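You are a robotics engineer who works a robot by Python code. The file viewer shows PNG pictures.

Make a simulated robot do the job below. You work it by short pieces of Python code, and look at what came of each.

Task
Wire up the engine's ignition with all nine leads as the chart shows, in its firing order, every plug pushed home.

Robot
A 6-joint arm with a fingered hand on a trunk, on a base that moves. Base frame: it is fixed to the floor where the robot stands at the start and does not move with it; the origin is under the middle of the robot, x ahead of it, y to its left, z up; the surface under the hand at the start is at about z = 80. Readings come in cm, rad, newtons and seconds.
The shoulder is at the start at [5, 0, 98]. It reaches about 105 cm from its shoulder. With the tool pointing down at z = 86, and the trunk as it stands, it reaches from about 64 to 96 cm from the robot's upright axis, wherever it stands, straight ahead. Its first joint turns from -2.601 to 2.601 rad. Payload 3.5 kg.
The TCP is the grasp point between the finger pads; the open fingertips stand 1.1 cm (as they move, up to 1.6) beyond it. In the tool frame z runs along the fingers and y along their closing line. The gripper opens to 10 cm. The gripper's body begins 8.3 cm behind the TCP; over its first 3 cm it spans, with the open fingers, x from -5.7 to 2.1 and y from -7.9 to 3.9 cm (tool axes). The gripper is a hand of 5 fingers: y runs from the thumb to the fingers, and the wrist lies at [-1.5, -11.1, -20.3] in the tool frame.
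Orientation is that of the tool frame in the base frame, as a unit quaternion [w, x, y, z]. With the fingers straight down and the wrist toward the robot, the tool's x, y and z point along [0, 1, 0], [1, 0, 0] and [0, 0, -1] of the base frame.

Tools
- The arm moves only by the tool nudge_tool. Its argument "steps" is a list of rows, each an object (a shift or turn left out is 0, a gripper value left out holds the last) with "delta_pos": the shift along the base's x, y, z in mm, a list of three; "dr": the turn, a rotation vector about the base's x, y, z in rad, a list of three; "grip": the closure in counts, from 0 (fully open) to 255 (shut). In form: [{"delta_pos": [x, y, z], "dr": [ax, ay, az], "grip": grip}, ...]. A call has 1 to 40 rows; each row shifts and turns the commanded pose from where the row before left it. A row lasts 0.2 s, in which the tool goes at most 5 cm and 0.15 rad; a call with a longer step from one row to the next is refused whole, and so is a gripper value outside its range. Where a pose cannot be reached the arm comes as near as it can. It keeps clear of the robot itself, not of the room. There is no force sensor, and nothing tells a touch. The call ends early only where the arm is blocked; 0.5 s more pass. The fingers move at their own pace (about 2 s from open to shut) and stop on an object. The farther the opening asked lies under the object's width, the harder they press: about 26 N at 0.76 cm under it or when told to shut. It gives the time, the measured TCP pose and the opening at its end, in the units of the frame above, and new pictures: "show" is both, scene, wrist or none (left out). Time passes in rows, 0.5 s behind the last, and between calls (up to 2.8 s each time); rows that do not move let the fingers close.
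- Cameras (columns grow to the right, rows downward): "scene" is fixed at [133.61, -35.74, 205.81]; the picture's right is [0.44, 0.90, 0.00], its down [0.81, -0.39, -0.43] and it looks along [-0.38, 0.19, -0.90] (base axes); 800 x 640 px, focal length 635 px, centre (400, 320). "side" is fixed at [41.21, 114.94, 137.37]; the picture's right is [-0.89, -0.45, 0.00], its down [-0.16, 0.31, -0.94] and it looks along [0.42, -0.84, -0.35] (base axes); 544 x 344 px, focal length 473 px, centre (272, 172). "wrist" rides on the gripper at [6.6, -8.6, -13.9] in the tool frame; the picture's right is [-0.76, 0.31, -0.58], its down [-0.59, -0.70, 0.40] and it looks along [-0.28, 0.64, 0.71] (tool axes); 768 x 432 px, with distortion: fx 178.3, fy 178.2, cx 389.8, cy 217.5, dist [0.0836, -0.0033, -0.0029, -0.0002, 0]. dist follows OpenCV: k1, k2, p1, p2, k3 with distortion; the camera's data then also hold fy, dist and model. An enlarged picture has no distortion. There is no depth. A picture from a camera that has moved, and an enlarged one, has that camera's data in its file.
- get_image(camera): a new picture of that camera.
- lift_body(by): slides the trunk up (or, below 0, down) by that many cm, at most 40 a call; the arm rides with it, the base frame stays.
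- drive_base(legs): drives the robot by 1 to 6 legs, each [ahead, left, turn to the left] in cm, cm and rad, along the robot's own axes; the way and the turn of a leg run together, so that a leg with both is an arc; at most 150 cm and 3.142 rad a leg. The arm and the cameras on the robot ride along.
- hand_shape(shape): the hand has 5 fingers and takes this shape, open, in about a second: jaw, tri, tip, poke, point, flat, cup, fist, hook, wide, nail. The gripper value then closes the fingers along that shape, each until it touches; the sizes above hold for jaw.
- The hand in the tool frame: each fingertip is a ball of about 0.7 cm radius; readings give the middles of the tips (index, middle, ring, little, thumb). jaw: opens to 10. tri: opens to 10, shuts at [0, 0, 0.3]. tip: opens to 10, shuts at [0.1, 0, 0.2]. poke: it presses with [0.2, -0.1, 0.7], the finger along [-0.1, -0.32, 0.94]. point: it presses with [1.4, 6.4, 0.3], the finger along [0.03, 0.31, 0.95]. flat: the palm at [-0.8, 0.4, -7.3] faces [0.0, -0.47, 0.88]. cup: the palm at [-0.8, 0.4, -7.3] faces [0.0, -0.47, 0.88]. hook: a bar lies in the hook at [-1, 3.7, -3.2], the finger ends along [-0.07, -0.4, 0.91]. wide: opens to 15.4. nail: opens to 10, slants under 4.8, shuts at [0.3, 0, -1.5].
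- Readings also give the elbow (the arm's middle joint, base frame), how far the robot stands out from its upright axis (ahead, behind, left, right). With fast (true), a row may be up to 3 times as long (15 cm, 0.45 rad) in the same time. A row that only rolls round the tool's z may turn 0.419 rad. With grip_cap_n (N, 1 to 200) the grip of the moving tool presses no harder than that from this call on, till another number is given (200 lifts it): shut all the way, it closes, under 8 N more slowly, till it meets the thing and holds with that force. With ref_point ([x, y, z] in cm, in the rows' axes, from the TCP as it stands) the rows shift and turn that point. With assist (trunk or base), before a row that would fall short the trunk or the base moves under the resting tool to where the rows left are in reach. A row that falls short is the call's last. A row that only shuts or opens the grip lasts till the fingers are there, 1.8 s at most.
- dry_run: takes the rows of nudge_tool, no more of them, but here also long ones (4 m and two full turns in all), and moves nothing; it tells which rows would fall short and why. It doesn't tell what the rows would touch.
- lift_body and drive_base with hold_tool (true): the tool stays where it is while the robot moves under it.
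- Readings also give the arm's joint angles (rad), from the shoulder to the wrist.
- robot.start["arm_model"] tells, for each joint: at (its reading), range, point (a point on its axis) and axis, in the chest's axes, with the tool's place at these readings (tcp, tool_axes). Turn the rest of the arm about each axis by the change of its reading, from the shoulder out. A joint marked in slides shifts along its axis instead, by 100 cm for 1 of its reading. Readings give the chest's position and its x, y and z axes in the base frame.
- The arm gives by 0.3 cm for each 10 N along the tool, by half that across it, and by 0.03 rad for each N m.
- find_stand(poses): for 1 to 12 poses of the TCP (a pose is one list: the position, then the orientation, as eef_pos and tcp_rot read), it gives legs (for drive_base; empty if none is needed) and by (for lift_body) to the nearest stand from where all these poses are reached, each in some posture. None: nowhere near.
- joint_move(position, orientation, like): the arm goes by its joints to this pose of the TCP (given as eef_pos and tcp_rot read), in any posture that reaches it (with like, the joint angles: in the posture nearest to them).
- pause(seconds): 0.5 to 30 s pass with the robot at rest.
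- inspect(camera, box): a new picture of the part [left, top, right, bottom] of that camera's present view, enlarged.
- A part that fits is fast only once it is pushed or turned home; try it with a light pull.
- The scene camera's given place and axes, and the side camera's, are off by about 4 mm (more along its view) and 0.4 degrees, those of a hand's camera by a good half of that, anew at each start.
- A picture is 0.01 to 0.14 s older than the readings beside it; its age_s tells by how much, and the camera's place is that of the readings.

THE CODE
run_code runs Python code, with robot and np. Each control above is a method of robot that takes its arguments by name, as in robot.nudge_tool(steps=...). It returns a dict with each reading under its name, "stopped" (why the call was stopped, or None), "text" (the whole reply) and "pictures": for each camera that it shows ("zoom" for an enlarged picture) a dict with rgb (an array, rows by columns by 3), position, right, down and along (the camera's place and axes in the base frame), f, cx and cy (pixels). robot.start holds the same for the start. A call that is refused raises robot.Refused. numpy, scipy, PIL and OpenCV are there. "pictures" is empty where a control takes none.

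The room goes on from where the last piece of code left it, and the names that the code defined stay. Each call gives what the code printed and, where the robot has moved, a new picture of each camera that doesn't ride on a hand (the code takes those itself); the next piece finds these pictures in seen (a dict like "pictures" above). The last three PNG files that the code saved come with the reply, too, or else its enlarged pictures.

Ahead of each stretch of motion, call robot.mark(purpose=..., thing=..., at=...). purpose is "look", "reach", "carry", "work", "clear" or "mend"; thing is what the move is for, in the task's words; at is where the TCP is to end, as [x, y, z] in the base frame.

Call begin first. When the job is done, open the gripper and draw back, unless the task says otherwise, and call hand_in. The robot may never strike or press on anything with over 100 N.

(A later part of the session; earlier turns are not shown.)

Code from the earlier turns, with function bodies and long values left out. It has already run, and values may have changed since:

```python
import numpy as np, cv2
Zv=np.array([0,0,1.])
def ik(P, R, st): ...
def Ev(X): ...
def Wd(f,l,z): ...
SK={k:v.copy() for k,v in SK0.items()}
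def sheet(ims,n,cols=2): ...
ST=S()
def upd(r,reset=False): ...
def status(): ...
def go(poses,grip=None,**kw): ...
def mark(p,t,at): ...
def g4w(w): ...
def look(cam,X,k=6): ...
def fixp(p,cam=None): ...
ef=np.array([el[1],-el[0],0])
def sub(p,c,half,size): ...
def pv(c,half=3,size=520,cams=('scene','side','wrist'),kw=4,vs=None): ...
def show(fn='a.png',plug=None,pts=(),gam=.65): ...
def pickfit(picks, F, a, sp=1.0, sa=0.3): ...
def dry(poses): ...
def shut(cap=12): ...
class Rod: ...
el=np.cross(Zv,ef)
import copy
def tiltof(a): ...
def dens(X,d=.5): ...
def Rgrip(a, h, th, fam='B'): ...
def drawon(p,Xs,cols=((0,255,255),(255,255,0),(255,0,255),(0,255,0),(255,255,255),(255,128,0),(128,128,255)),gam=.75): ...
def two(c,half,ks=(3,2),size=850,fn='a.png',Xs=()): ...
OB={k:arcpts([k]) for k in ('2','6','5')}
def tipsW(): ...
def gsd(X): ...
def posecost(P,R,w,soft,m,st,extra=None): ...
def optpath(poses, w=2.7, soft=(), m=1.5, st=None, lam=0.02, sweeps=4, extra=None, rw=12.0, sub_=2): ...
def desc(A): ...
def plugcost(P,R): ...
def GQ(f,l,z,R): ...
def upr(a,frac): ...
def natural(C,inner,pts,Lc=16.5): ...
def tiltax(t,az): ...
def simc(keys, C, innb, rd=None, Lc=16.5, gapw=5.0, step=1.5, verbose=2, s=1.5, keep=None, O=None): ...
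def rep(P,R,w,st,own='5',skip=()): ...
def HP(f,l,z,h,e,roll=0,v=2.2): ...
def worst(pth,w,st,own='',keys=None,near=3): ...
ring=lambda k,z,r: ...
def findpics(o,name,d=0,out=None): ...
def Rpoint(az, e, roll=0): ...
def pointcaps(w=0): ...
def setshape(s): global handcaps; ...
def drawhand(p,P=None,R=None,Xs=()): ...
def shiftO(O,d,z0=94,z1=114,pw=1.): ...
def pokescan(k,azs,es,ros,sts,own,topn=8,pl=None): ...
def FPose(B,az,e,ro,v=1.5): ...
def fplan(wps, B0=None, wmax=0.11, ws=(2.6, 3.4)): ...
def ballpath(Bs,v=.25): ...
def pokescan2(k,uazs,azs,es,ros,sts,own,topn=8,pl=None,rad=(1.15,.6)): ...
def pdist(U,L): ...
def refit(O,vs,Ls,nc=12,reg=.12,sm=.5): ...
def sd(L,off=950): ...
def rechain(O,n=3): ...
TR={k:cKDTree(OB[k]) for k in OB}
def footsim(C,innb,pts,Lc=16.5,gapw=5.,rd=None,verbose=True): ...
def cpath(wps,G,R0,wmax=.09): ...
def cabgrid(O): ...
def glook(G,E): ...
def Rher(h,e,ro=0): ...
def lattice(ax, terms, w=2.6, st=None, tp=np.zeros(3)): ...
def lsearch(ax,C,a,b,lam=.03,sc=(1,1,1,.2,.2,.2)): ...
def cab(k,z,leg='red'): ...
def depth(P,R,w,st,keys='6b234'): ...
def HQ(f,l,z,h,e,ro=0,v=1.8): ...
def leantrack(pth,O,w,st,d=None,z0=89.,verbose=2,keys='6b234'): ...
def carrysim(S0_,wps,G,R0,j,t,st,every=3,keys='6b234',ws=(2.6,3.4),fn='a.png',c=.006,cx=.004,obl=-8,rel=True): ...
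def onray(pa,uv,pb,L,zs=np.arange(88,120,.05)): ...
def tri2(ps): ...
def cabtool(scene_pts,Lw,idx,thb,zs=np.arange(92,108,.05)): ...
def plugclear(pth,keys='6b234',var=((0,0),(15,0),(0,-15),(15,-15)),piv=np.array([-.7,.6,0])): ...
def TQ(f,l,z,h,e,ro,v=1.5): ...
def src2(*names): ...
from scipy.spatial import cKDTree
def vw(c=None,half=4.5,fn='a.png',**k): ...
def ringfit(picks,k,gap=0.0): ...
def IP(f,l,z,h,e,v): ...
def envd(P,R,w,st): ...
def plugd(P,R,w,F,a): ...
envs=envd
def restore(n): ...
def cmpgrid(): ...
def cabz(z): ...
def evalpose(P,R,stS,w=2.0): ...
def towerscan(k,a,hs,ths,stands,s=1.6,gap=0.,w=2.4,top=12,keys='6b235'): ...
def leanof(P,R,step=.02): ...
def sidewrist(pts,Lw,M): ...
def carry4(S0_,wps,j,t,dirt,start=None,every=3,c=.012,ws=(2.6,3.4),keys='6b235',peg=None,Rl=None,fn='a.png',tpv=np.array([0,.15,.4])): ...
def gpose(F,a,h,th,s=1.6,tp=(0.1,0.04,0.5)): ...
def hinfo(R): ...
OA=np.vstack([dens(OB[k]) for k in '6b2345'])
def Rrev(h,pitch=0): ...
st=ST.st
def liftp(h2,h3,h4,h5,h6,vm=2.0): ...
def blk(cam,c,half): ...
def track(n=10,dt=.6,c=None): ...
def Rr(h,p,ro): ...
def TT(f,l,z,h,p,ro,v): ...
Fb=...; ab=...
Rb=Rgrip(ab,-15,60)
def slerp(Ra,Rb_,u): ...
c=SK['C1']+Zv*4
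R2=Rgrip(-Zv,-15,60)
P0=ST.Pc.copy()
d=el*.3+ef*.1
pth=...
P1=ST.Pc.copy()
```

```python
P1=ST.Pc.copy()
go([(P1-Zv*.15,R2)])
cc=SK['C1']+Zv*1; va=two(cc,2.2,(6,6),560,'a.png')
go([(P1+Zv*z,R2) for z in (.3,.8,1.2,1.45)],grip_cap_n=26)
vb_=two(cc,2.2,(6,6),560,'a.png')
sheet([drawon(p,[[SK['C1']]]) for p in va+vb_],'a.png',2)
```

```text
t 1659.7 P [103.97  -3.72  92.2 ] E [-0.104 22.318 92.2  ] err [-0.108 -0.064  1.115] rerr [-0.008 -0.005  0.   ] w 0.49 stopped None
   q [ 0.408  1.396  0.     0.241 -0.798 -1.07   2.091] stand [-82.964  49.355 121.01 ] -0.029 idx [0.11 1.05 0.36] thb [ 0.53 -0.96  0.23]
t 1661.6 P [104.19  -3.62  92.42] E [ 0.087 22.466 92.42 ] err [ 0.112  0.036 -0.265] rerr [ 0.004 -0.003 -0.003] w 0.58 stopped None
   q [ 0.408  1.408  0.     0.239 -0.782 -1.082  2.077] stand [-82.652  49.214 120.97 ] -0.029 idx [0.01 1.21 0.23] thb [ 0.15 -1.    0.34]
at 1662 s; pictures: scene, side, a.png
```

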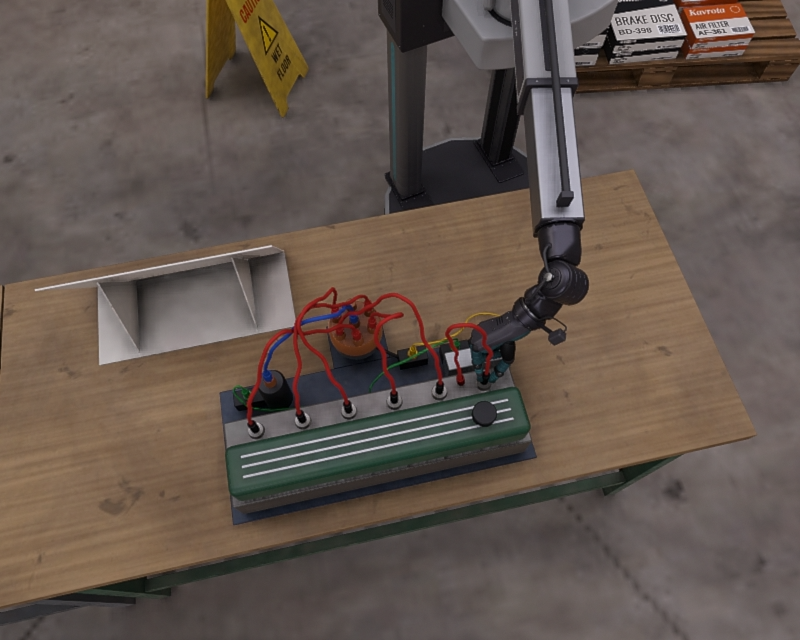

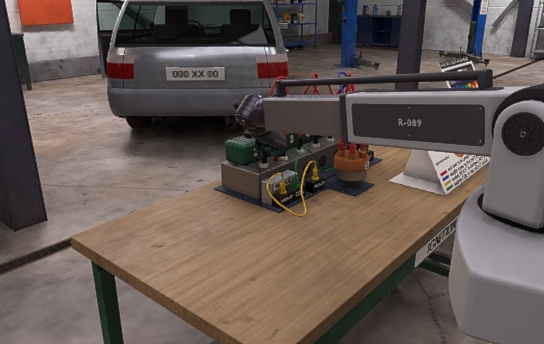

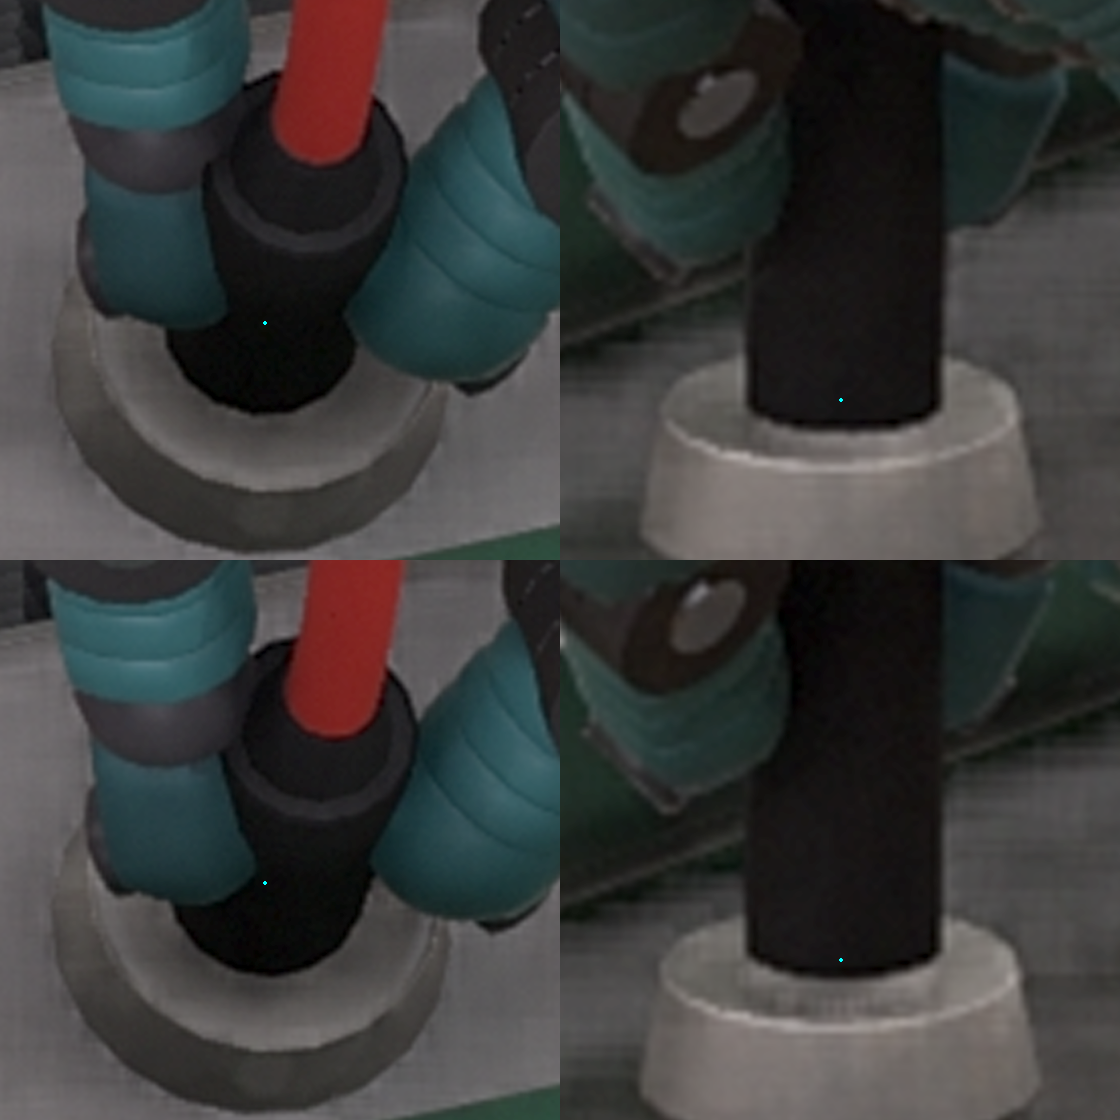

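```python
ims=[]
for k in ('C1','C2','C3','C4','C5'):
    cc=SK[k]+Zv*1; p=sub(fixp(look('side',cc,6)),cc,2.2,560); ims.append(drawon(p,[[SK[k]]],gam=.6))
sheet(ims,'a.png',3)
```

```text
at 1662 s; pictures: a.png
```

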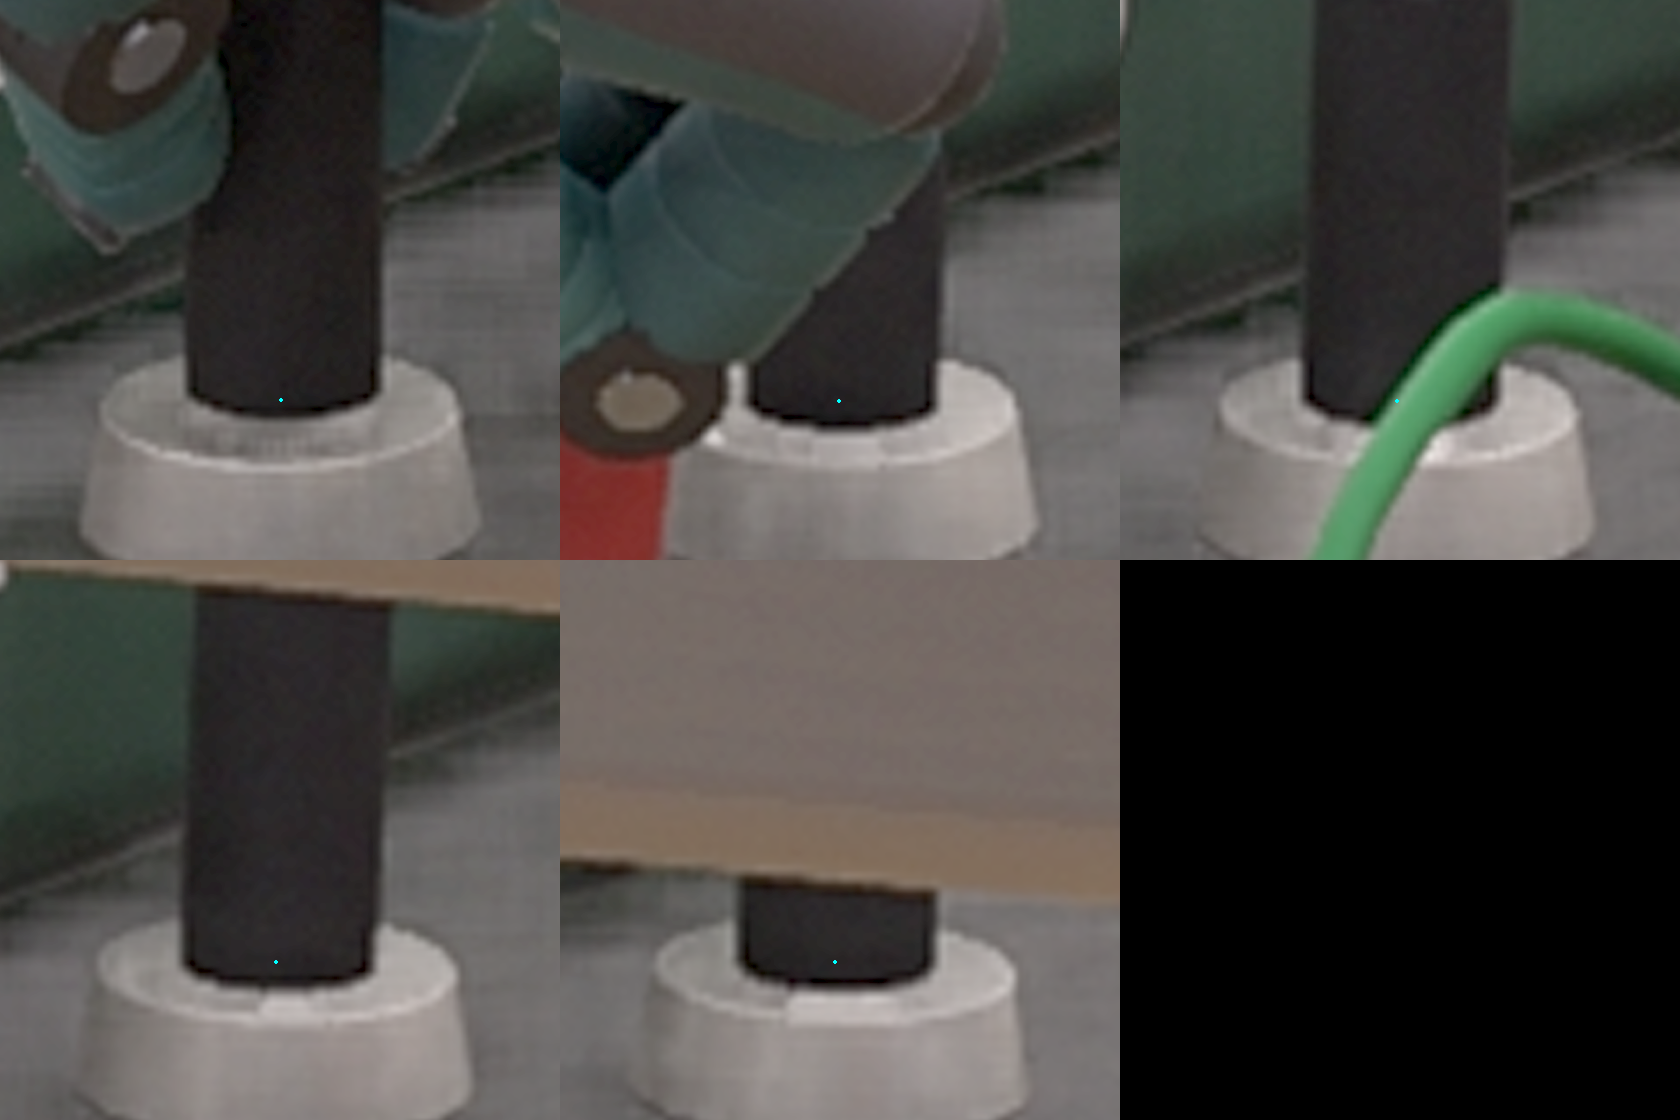

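```python
go([(P1+Zv*1.2-el*.05,R2),(P1+Zv*1.0-el*.1,R2)])
cc=SK['C1']+Zv*1; vb_=two(cc,2.2,(6,6),560,'a.png',[[SK['C1']]])
```

```text
t 1662.9 P [104.02  -3.68  92.49] E [-0.065 22.368 92.49 ] err [-0.035  0.073  0.255] rerr [ 0.003 -0.001  0.001] w 0.89 stopped None
   q [ 0.41   1.405  0.     0.239 -0.784 -1.079  2.077] stand [-82.624  49.314 121.04 ] -0.029 idx [0.39 1.26 0.29] thb [ 0.5  -0.95  0.27]
at 1663 s; pictures: scene, side, a.png
```

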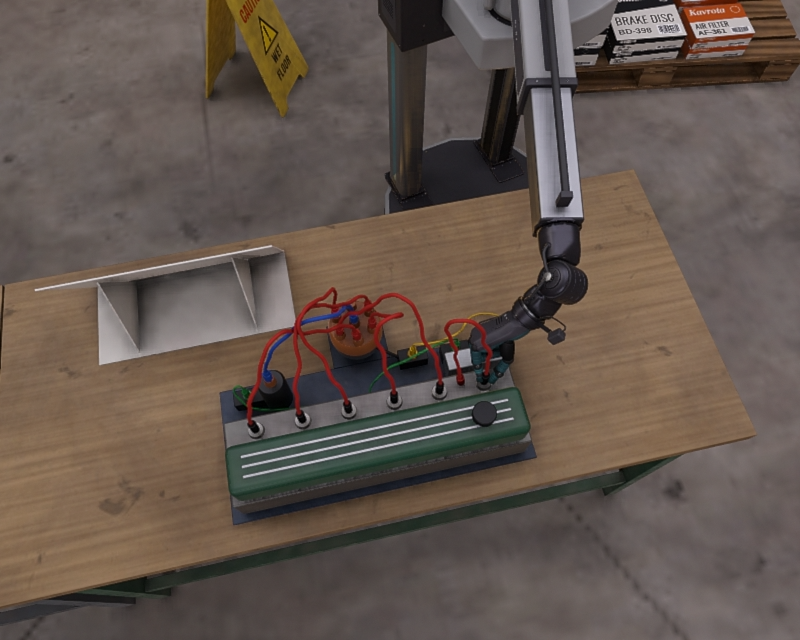

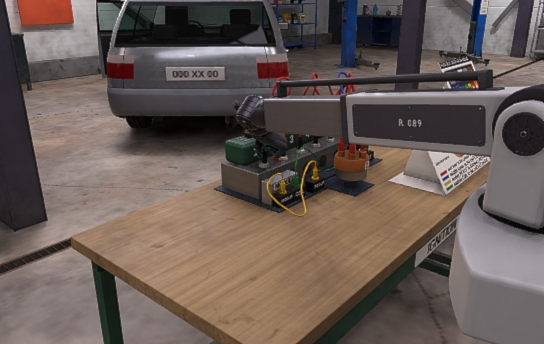

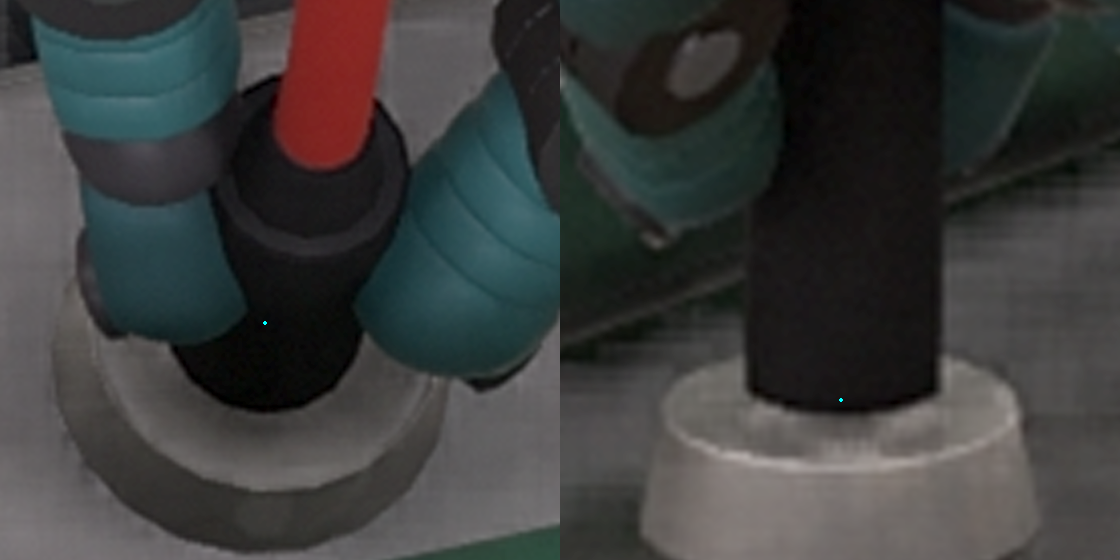

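```python
P2=ST.Pc.copy(); P2[2]=P1[2]
go([(P2+Zv*z,R2) for z in (.65,.3,0,-.2,-.3,-.3)],grip_cap_n=200)
cc=SK['C1']+Zv*1; va=two(cc,2.2,(6,6),560,'a.png',[[SK['C1'],SK['C1']+Zv*3.6]])
```

```text
t 1664.2 P [103.92  -3.75  92.07] E [-0.146 22.277 92.07 ] err [-0.135  0.003  1.135] rerr [-0.008 -0.002  0.002] w 0.43 stopped None
   q [ 0.408  1.396  0.     0.241 -0.799 -1.07   2.091] stand [-82.822  49.451 121.07 ] -0.029 idx [0.12 1.14 0.32] thb [ 0.81 -0.79  0.34]
at 1664 s; pictures: scene, side, a.png
```

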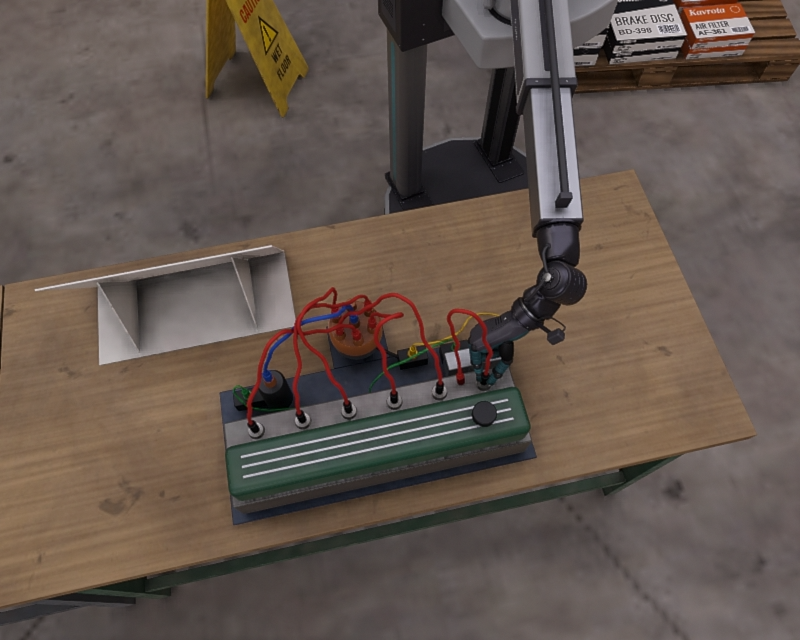

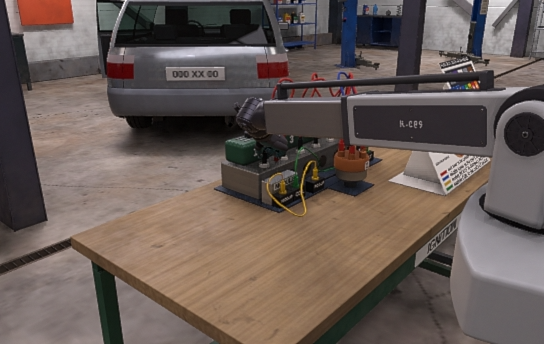

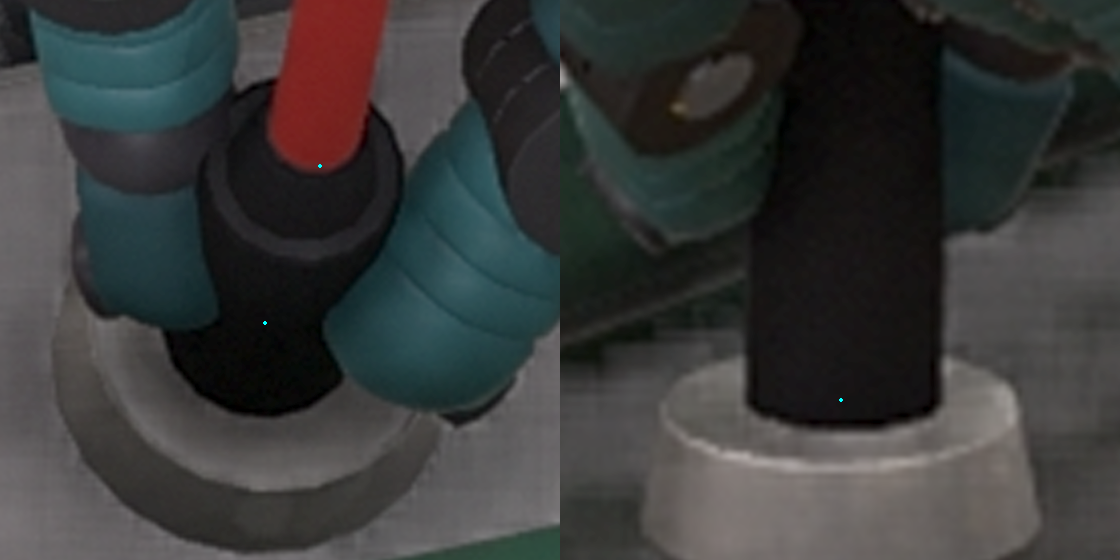

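```python
go([(P2+Zv*z,R2) for z in (.2,.65,.95)],grip_cap_n=24)
vb_=two(cc,2.2,(6,6),560,'a.png')
go([(P2+Zv*z,R2) for z in (1.15,1.28)])
vc_=two(cc,2.2,(6,6),560,'a.png')
sheet([drawon(p,[[SK['C1']]]) for p in [va[0],vb_[0],vc_[0],va[1],vb_[1],vc_[1]]],'a.png',3)
```

```text
t 1666.1 P [104.26  -3.72  92.41] E [ 0.178 22.385 92.41 ] err [0.205 0.033 0.225] rerr [-0.    -0.002 -0.002] w 1.42 stopped None
   q [ 0.41   1.403  0.     0.241 -0.785 -1.077  2.08 ] stand [-82.709  49.365 121.02 ] -0.029 idx [0.1  1.21 0.33] thb [ 0.46 -0.93  0.35]
t 1667.6 P [104.18  -3.71  92.37] E [ 0.098 22.376 92.37 ] err [ 0.125  0.043 -0.145] rerr [ 0.004 -0.001 -0.001] w 1.56 stopped None
   q [ 0.41   1.407  0.     0.241 -0.784 -1.079  2.077] stand [-82.629  49.374 120.98 ] -0.029 idx [0.1  1.21 0.33] thb [ 0.46 -0.93  0.35]
at 1668 s; pictures: scene, side, a.png
```

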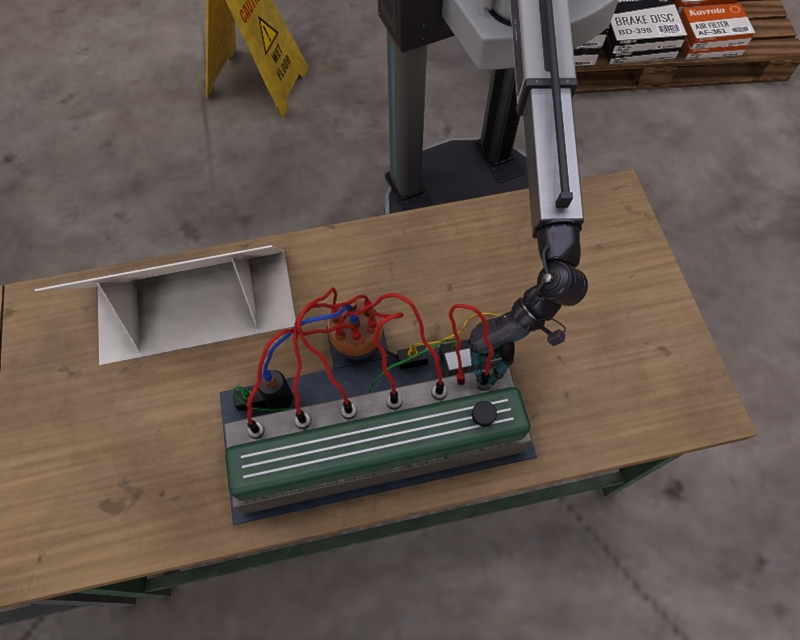

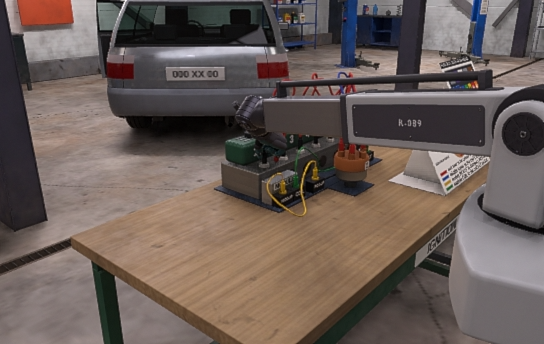

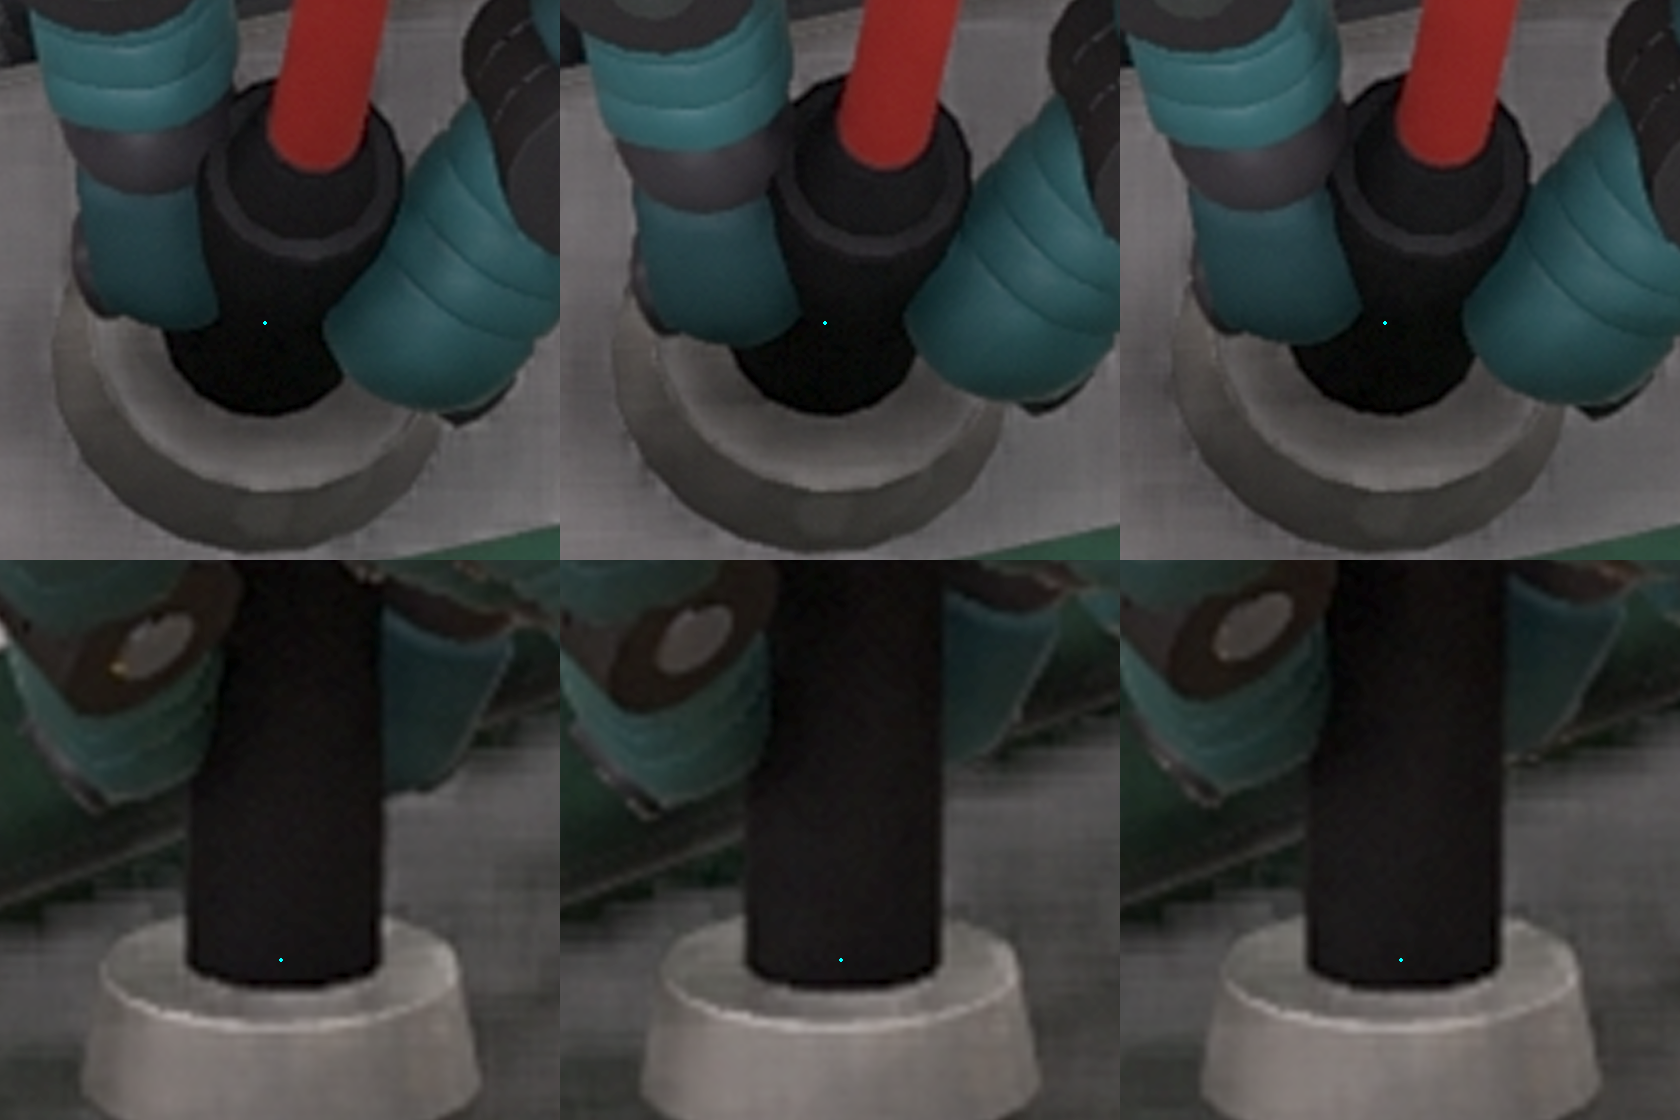

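```python
go([(P2+Zv*1.05,R2)])
mark('clear','black plug of lead 1',ST.Pc+Zv*2)
r=robot.nudge_tool(steps=[{'grip':g4w(2.7)},{}],grip_cap_n=10); upd(r); status()
ST.plugged.append('C1')
v=two(Wd(-2,19,103),16,(2.5,1.7),900,'a.png')
pv(SK['C1']+Zv*2.5-el*2.2,5,600,kw=4); show('b.png',pts=[SK['C1']])
```

```text
t 1668.2 P [104.31  -3.79  92.34] E [ 0.243 22.329 92.34 ] err [ 0.255 -0.037  0.055] rerr [ 0.004 -0.001 -0.001] w 0.82 stopped None
   q [ 0.41   1.405  0.     0.241 -0.784 -1.077  2.077] stand [-82.655  49.399 120.99 ] -0.029 idx [0.15 1.17 0.32] thb [ 0.65 -0.77  0.32]
t 1670.8 P [104.36  -3.81  92.29] E [ 0.296 22.321 92.29 ] err [ 0.305 -0.057  0.005] rerr [ 0.004 -0.001 -0.001] w 2.66 stopped None
   q [ 0.41   1.403  0.     0.243 -0.784 -1.077  2.079] stand [-82.67   49.375 120.98 ] -0.029 idx [0.04 1.95 0.41] thb [ 0.11 -2.2   0.33]
at 1671 s; pictures: scene, side, a.png, b.png
```

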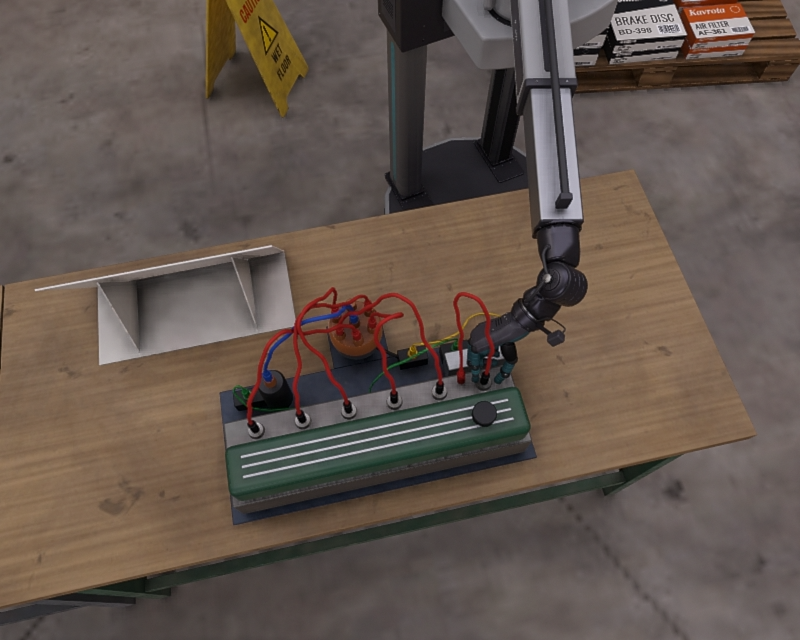

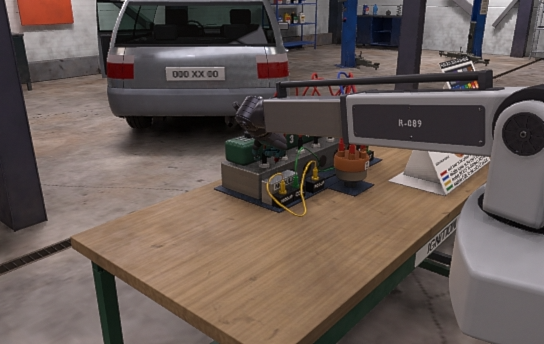

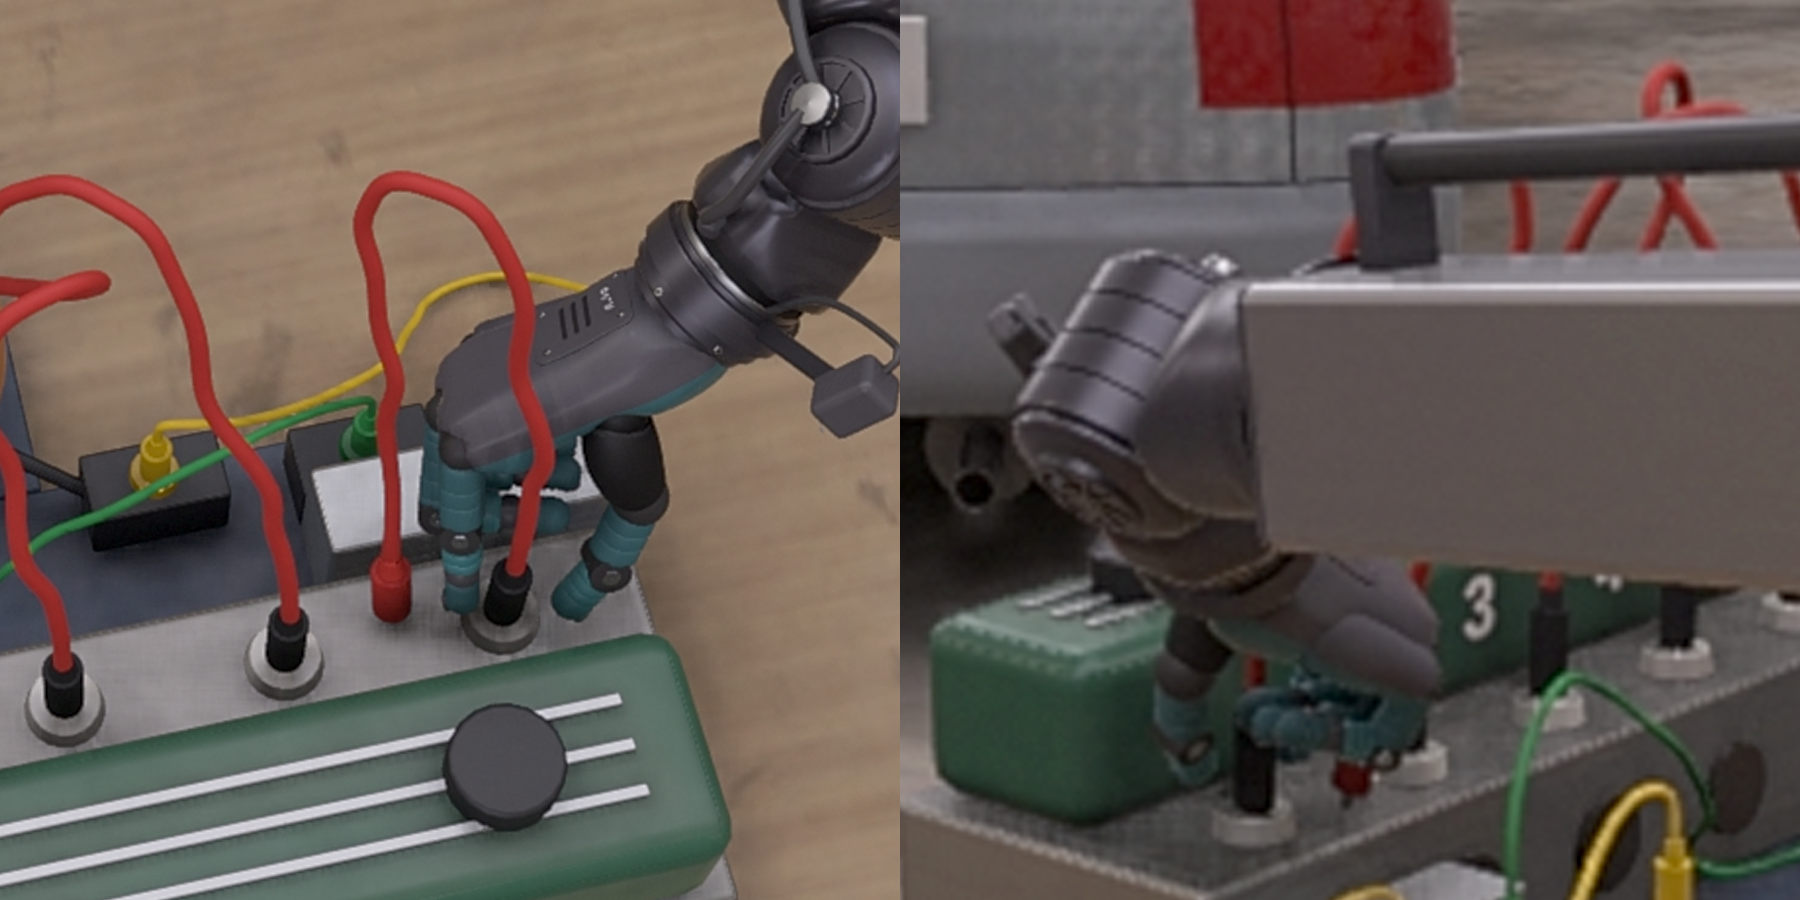

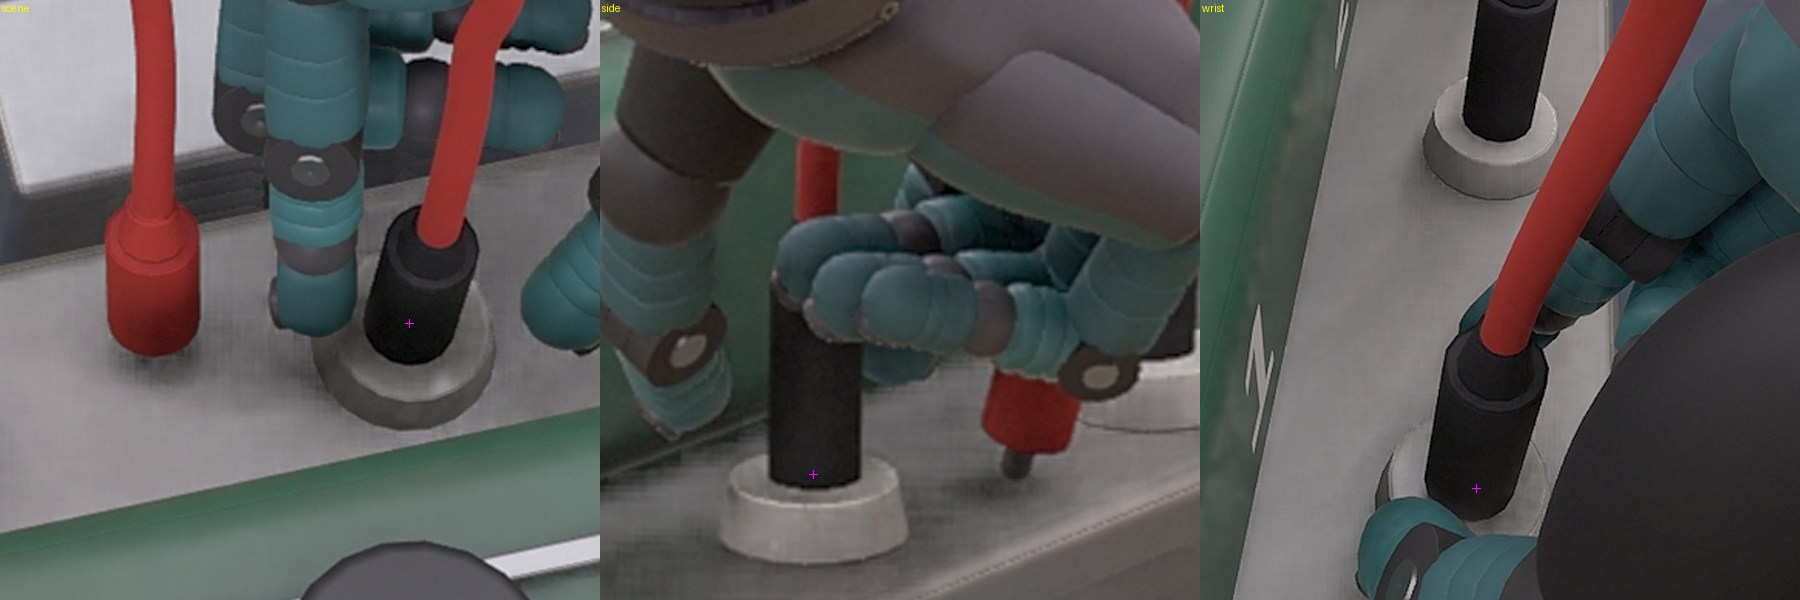

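```python
Fr,ar=pickfit([(0.7,1016,463),(0,1027,433),(-2.35,151,237),(0,154,310),(-3.3,152,207)],Wd(-.8,17.7,89.8),-Zv,sp=3)
print('red',Ev(Fr)[0].round(2),tiltof(ar),Ev(Fr+ar*.95))
S_=Sim('C1',-125,OA,Lc=16.5,gapw=4.8); S_.rd=Rod('black',Lc=16.5,gapw=4.8,leg=20.3)
for _ in range(2): S_.step(it=30)
T0=S_.X[-1].copy()
for u in np.linspace(0,1,5): S_.step(tip=T0+(Fr+ar*.95-T0)*u,it=20)
print(*S_.info())
sp_=[(503,625),(515,575),(527,520),(545,455),(520,375),(523,300),(480,215),(400,180),(365,215),(378,290),(392,385),(390,470),(390,555),(390,610)]
O1=refit(dens(S_.X),v,[sp_,None]); print(Ev(O1[::8]).round(1))
OB['1']=O1; TR['1']=cKDTree(dens(O1)); print(worst([(ST.Pc,ST.Rc)],2.7,st,keys=['1'],own='1',near=4))
sheet([drawon(p,[O1[::2]]) for p in v],'a.png',2)
for az in (-100,-125,-150):
  for mu in (.6,):
    S2=Sim('C1',az,OA,Lc=16.5,gapw=4.8); S2.rd=Rod('black',Lc=16.5,gapw=4.8,leg=20.3); S2.rd.Q=copy.deepcopy(S_.rd.Q)
    for u in range(8): S2.step(tip=Fr+ar*.95,it=30)
    print(az,'pinned',*S2.info())
```

```text
resid [0.06, 0.06, 0.02, 0.04, 0.02]
red [-1.12 17.81 89.85] [13.6  2.8] [[-0.896 17.861 88.925]]
tip [-0.9 17.9 88.9] tilt 22 az 180 top [ -8.  20. 114.] 
[[  0.   22.   89.9]
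 [ -0.1  22.1  93.8]
 [ -0.6  22.1  97.8]
 [ -1.3  22.4 101.6]
 [ -2.5  21.7 105.3]
 [ -3.5  21.3 109. ]
 [ -4.4  20.6 112.7]
 [ -6.6  18.6 114.3]
 [ -8.2  17.1 111.3]
 [ -7.9  17.3 107.4]
 [ -6.7  17.8 103.6]
 [ -5.3  18.   99.9]
 [ -3.9  17.9  96.1]
 [ -2.4  17.8  92.4]]
{'1': (0.6, 'mid', 0)}
-100 pinned tip [-0.9 17.9 88.9] tilt 11 az -87 top [ -0.  16. 116.] 
-125 pinned tip [-0.9 17.9 88.9] tilt 22 az 180 top [ -8.  20. 114.] 
-150 pinned tip [-0.9 17.9 88.9] tilt 34 az 157 top [-10.  24. 113.]
at 1671 s; pictures: a.png
```

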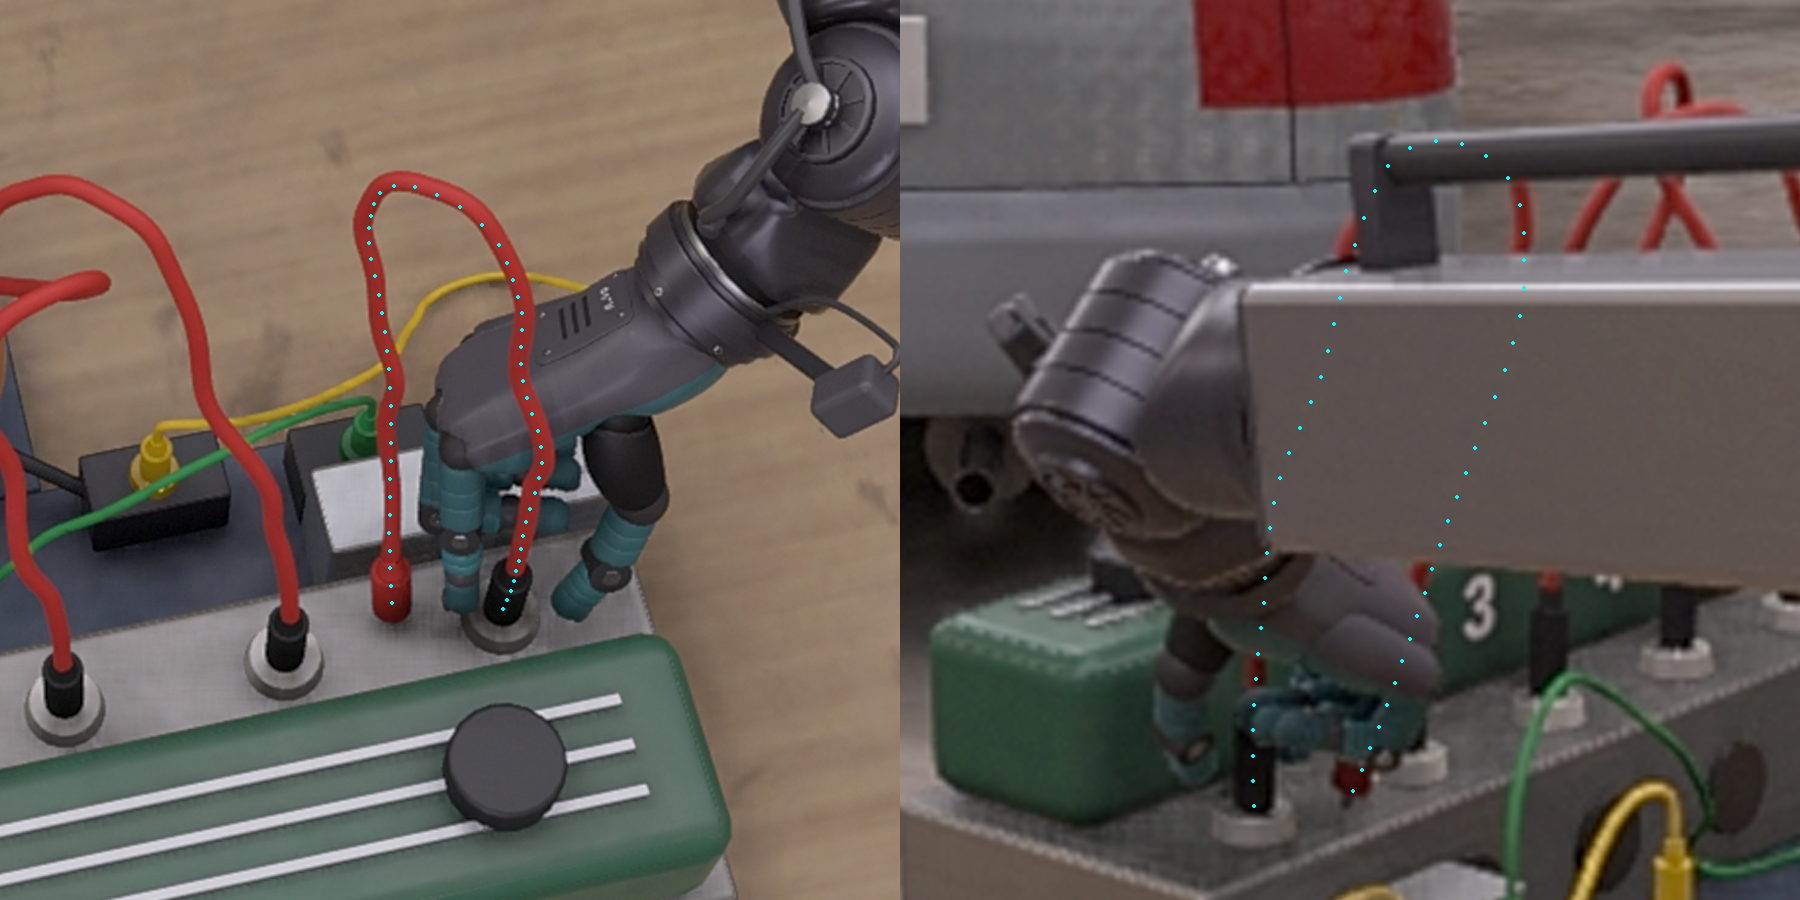

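```python
s0=Ev([st[0],st[1],0])[0]
o=towerscan('T1',-Zv,range(-60,31,10),(55,62,70),[(s0[0],s0[1])],keys='6b2345',w=2.5)
for x in o: print(x[2],x[3],x[4],x[5],x[6])
print()
j=np.argmin(np.linalg.norm(O1-(Fr-ar*3.6),axis=1)); OB['1c']=O1[:j]; TR['1c']=cKDTree(dens(O1[:j]))
for th in (55,62,70):
  for h in (-45,-30,-15,0,15):
    P_,R_=gpose(Fr,ar,h,th,1.55,(0.05,.15,.45))
    print(th,h,envs(P_,R_,2.5,st),plugd(P_,R_,2.5,SK['C1']+Zv*1.2,-Zv),{k:x[:2] for k,x in worst([(P_,R_)],2.5,st,keys=['1c','2','g']).items()},ik(P_,R_,st)[0][3:].round(2))
```

```text
-60 55 (-0.8, 'pT5', 'thb') (-0.9, '5', 'thb') [ 0.22 -0.87 -1.39  2.48]
-60 62 (-0.5, 'pT5', 'thb') (-1.0, '5', 'thb') [ 0.23 -0.79 -1.46  2.37]
-60 70 (-0.2, 'pT5', 'thb') (-1.1, '5', 'thb') [ 0.25 -0.72 -1.54  2.25]
-50 55 (-0.9, 'pT5', 'thb') (-0.6, '5', 'thb') [ 0.19 -0.87 -1.24  2.36]
-50 62 (-0.7, 'pT5', 'thb') (-0.7, '5', 'thb') [ 0.21 -0.8  -1.32  2.24]
-50 70 (-0.6, 'pT5', 'thb') (-0.8, '5', 'thb') [ 0.23 -0.73 -1.42  2.11]
-40 55 (-0.6, 'pT5', 'thb') (-0.3, '5', 'thb') [ 0.16 -0.85 -1.08  2.22]
-40 62 (-0.7, 'pT5', 'thb') (-0.4, '5', 'thb') [ 0.18 -0.78 -1.18  2.1 ]
-40 70 (-0.7, 'pT5', 'thb') (-0.4, '5', 'thb') [ 0.21 -0.72 -1.29  1.97]
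-30 55 (-0.4, 'pT5', 'thb') (0.2, '5', 'thb') [ 0.14 -0.8  -0.92  2.06]
-30 62 (-0.4, 'pT5', 'thb') (0.1, '5', 'thb') [ 0.16 -0.74 -1.04  1.94]
-30 70 (-0.4, 'pT5', 'thb') (-0.1, '5', 'thb') [ 0.19 -0.69 -1.16  1.82]
-20 55 (0.0, 'pT5', 'thb') (0.7, '5', 'thb') [ 0.13 -0.7  -0.78  1.85]
-20 62 (-0.0, 'pT5', 'thb') (0.6, '5', 'thb') [ 0.15 -0.66 -0.9   1.75]
-20 70 (-0.1, 'pT5', 'thb') (0.5, '5', 'thb') [ 0.17 -0.63 -1.04  1.64]
-10 55 (0.4, 'pT5', 'thb') (1.0, '5', 'thb') [ 0.12 -0.53 -0.65  1.58]
-10 62 (0.4, 'pT5', 'thb') (1.0, '5', 'thb') [ 0.14 -0.53 -0.78  1.51]
-10 70 (0.3, 'pT5', 'thb') (1.0, '5', 'thb') [ 0.16 -0.55 -0.92  1.44]
0 55 (0.7, 'pT5', 'thb') (1.3, '5', 'thb') [ 0.12 -0.27 -0.56  1.22]
0 62 (0.7, 'pT5', 'thb') (1.3, '5', 'thb') [ 0.13 -0.35 -0.68  1.22]
0 70 (0.7, 'pT5', 'thb') (1.3, '5', 'thb') [ 0.15 -0.42 -0.82  1.2 ]
10 55 (0.5, 'pT4', 'idx') (1.3, '4', 'idx') [ 0.12  0.05 -0.53  0.79]
10 62 (0.5, 'pT4', 'idx') (1.3, '4', 'idx') [ 0.13 -0.1  -0.63  0.87]
10 70 (0.5, 'pT4', 'idx') (1.3, '4', 'idx') [ 0.15 -0.24 -0.75  0.91]
20 55 (0.3, 'pT4', 'idx') (1.1, '4', 'idx') [ 0.13  0.36 -0.58  0.39]
20 62 (0.3, 'pT4', 'idx') (1.1, '4', 'idx') [ 0.14  0.16 -0.64  0.5 ]
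20 70 (0.3, 'pT4', 'idx') (1.1, '4', 'idx') [ 0.15 -0.04 -0.72  0.6 ]
30 55 (0.2, 'pT4', 'idx') (1.0, '4', 'idx') [ 0.15  0.58 -0.68  0.07]
30 62 (0.2, 'pT4', 'idx') (0.9, '4', 'idx') [ 0.15  0.38 -0.7   0.18]
30 70 (0.1, 'pT4', 'idx') (0.8, '4', 'idx') [ 0.15  0.17 -0.74  0.28]

55 -45 1.5 thb (-0.59, 'thb') {'1c': (-0.2, 'thb'), '2': (4.5, 'idx'), 'g': (0.9, 'mid')} [ 0.26 -0.82 -1.22  2.67]
55 -30 1.3 thb (-0.16, 'thb') {'1c': (0.3, 'thb'), '2': (4.0, 'idx'), 'g': (0.1, 'mid')} [ 0.23 -0.86 -0.99  2.52]
55 -15 1.2 thb (0.49, 'thb') {'1c': (0.8, 'mid'), '2': (3.5, 'idx'), 'g': (-0.9, 'lit')} [ 0.2  -0.86 -0.75  2.33]
55 0 1.3 thb (1.05, 'thb') {'1c': (0.8, 'mid'), '2': (3.0, 'idx'), 'g': (-0.9, 'rng')} [ 0.18 -0.76 -0.5   2.05]
55 15 1.4 idx (1.5, 'thb') {'1c': (0.9, 'mid'), '2': (2.4, 'idx'), 'g': (-0.8, 'rng')} [ 0.17 -0.33 -0.29  1.44]
62 -45 1.6 thb (-0.54, 'thb') {'1c': (-0.5, 'thb'), '2': (4.4, 'idx'), 'g': (1.0, 'mid')} [ 0.27 -0.72 -1.28  2.54]
62 -30 1.3 thb (-0.17, 'thb') {'1c': (0.3, 'plm'), '2': (3.9, 'idx'), 'g': (0.4, 'rng')} [ 0.24 -0.76 -1.07  2.37]
62 -15 1.2 thb (0.39, 'thb') {'1c': (0.3, 'plm'), '2': (3.3, 'idx'), 'g': (-0.7, 'lit')} [ 0.21 -0.75 -0.84  2.16]
62 0 1.3 thb (1.05, 'thb') {'1c': (0.5, 'mid'), '2': (2.8, 'idx'), 'g': (-0.9, 'rng')} [ 0.19 -0.66 -0.62  1.89]
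62 15 1.3 idx (1.49, 'thb') {'1c': (0.6, 'mid'), '2': (2.1, 'idx'), 'g': (-0.8, 'rng')} [ 0.18 -0.37 -0.42  1.42]
70 -45 1.6 thb (-0.4, 'thb') {'1c': (-0.9, 'plm'), '2': (4.1, 'idx'), 'g': (1.1, 'mid')} [ 0.29 -0.63 -1.36  2.4 ]
70 -30 1.4 thb (-0.17, 'thb') {'1c': (-1.1, 'plm'), '2': (3.6, 'idx'), 'g': (0.7, 'rng')} [ 0.26 -0.66 -1.17  2.22]
70 -15 1.3 thb (0.28, 'thb') {'1c': (-0.9, 'plm'), '2': (3.0, 'idx'), 'g': (-0.1, 'lit')} [ 0.23 -0.66 -0.96  2.01]
70 0 1.3 thb (1.01, 'thb') {'1c': (-0.7, 'plm'), '2': (2.4, 'idx'), 'g': (-1.0, 'lit')} [ 0.21 -0.6  -0.76  1.75]
70 15 1.2 idx (1.48, 'thb') {'1c': (-0.4, 'plm'), '2': (1.8, 'idx'), 'g': (-0.8, 'lit')} [ 0.19 -0.42 -0.57  1.38]
at 1671 s; pictures: none, as the robot has not moved
```

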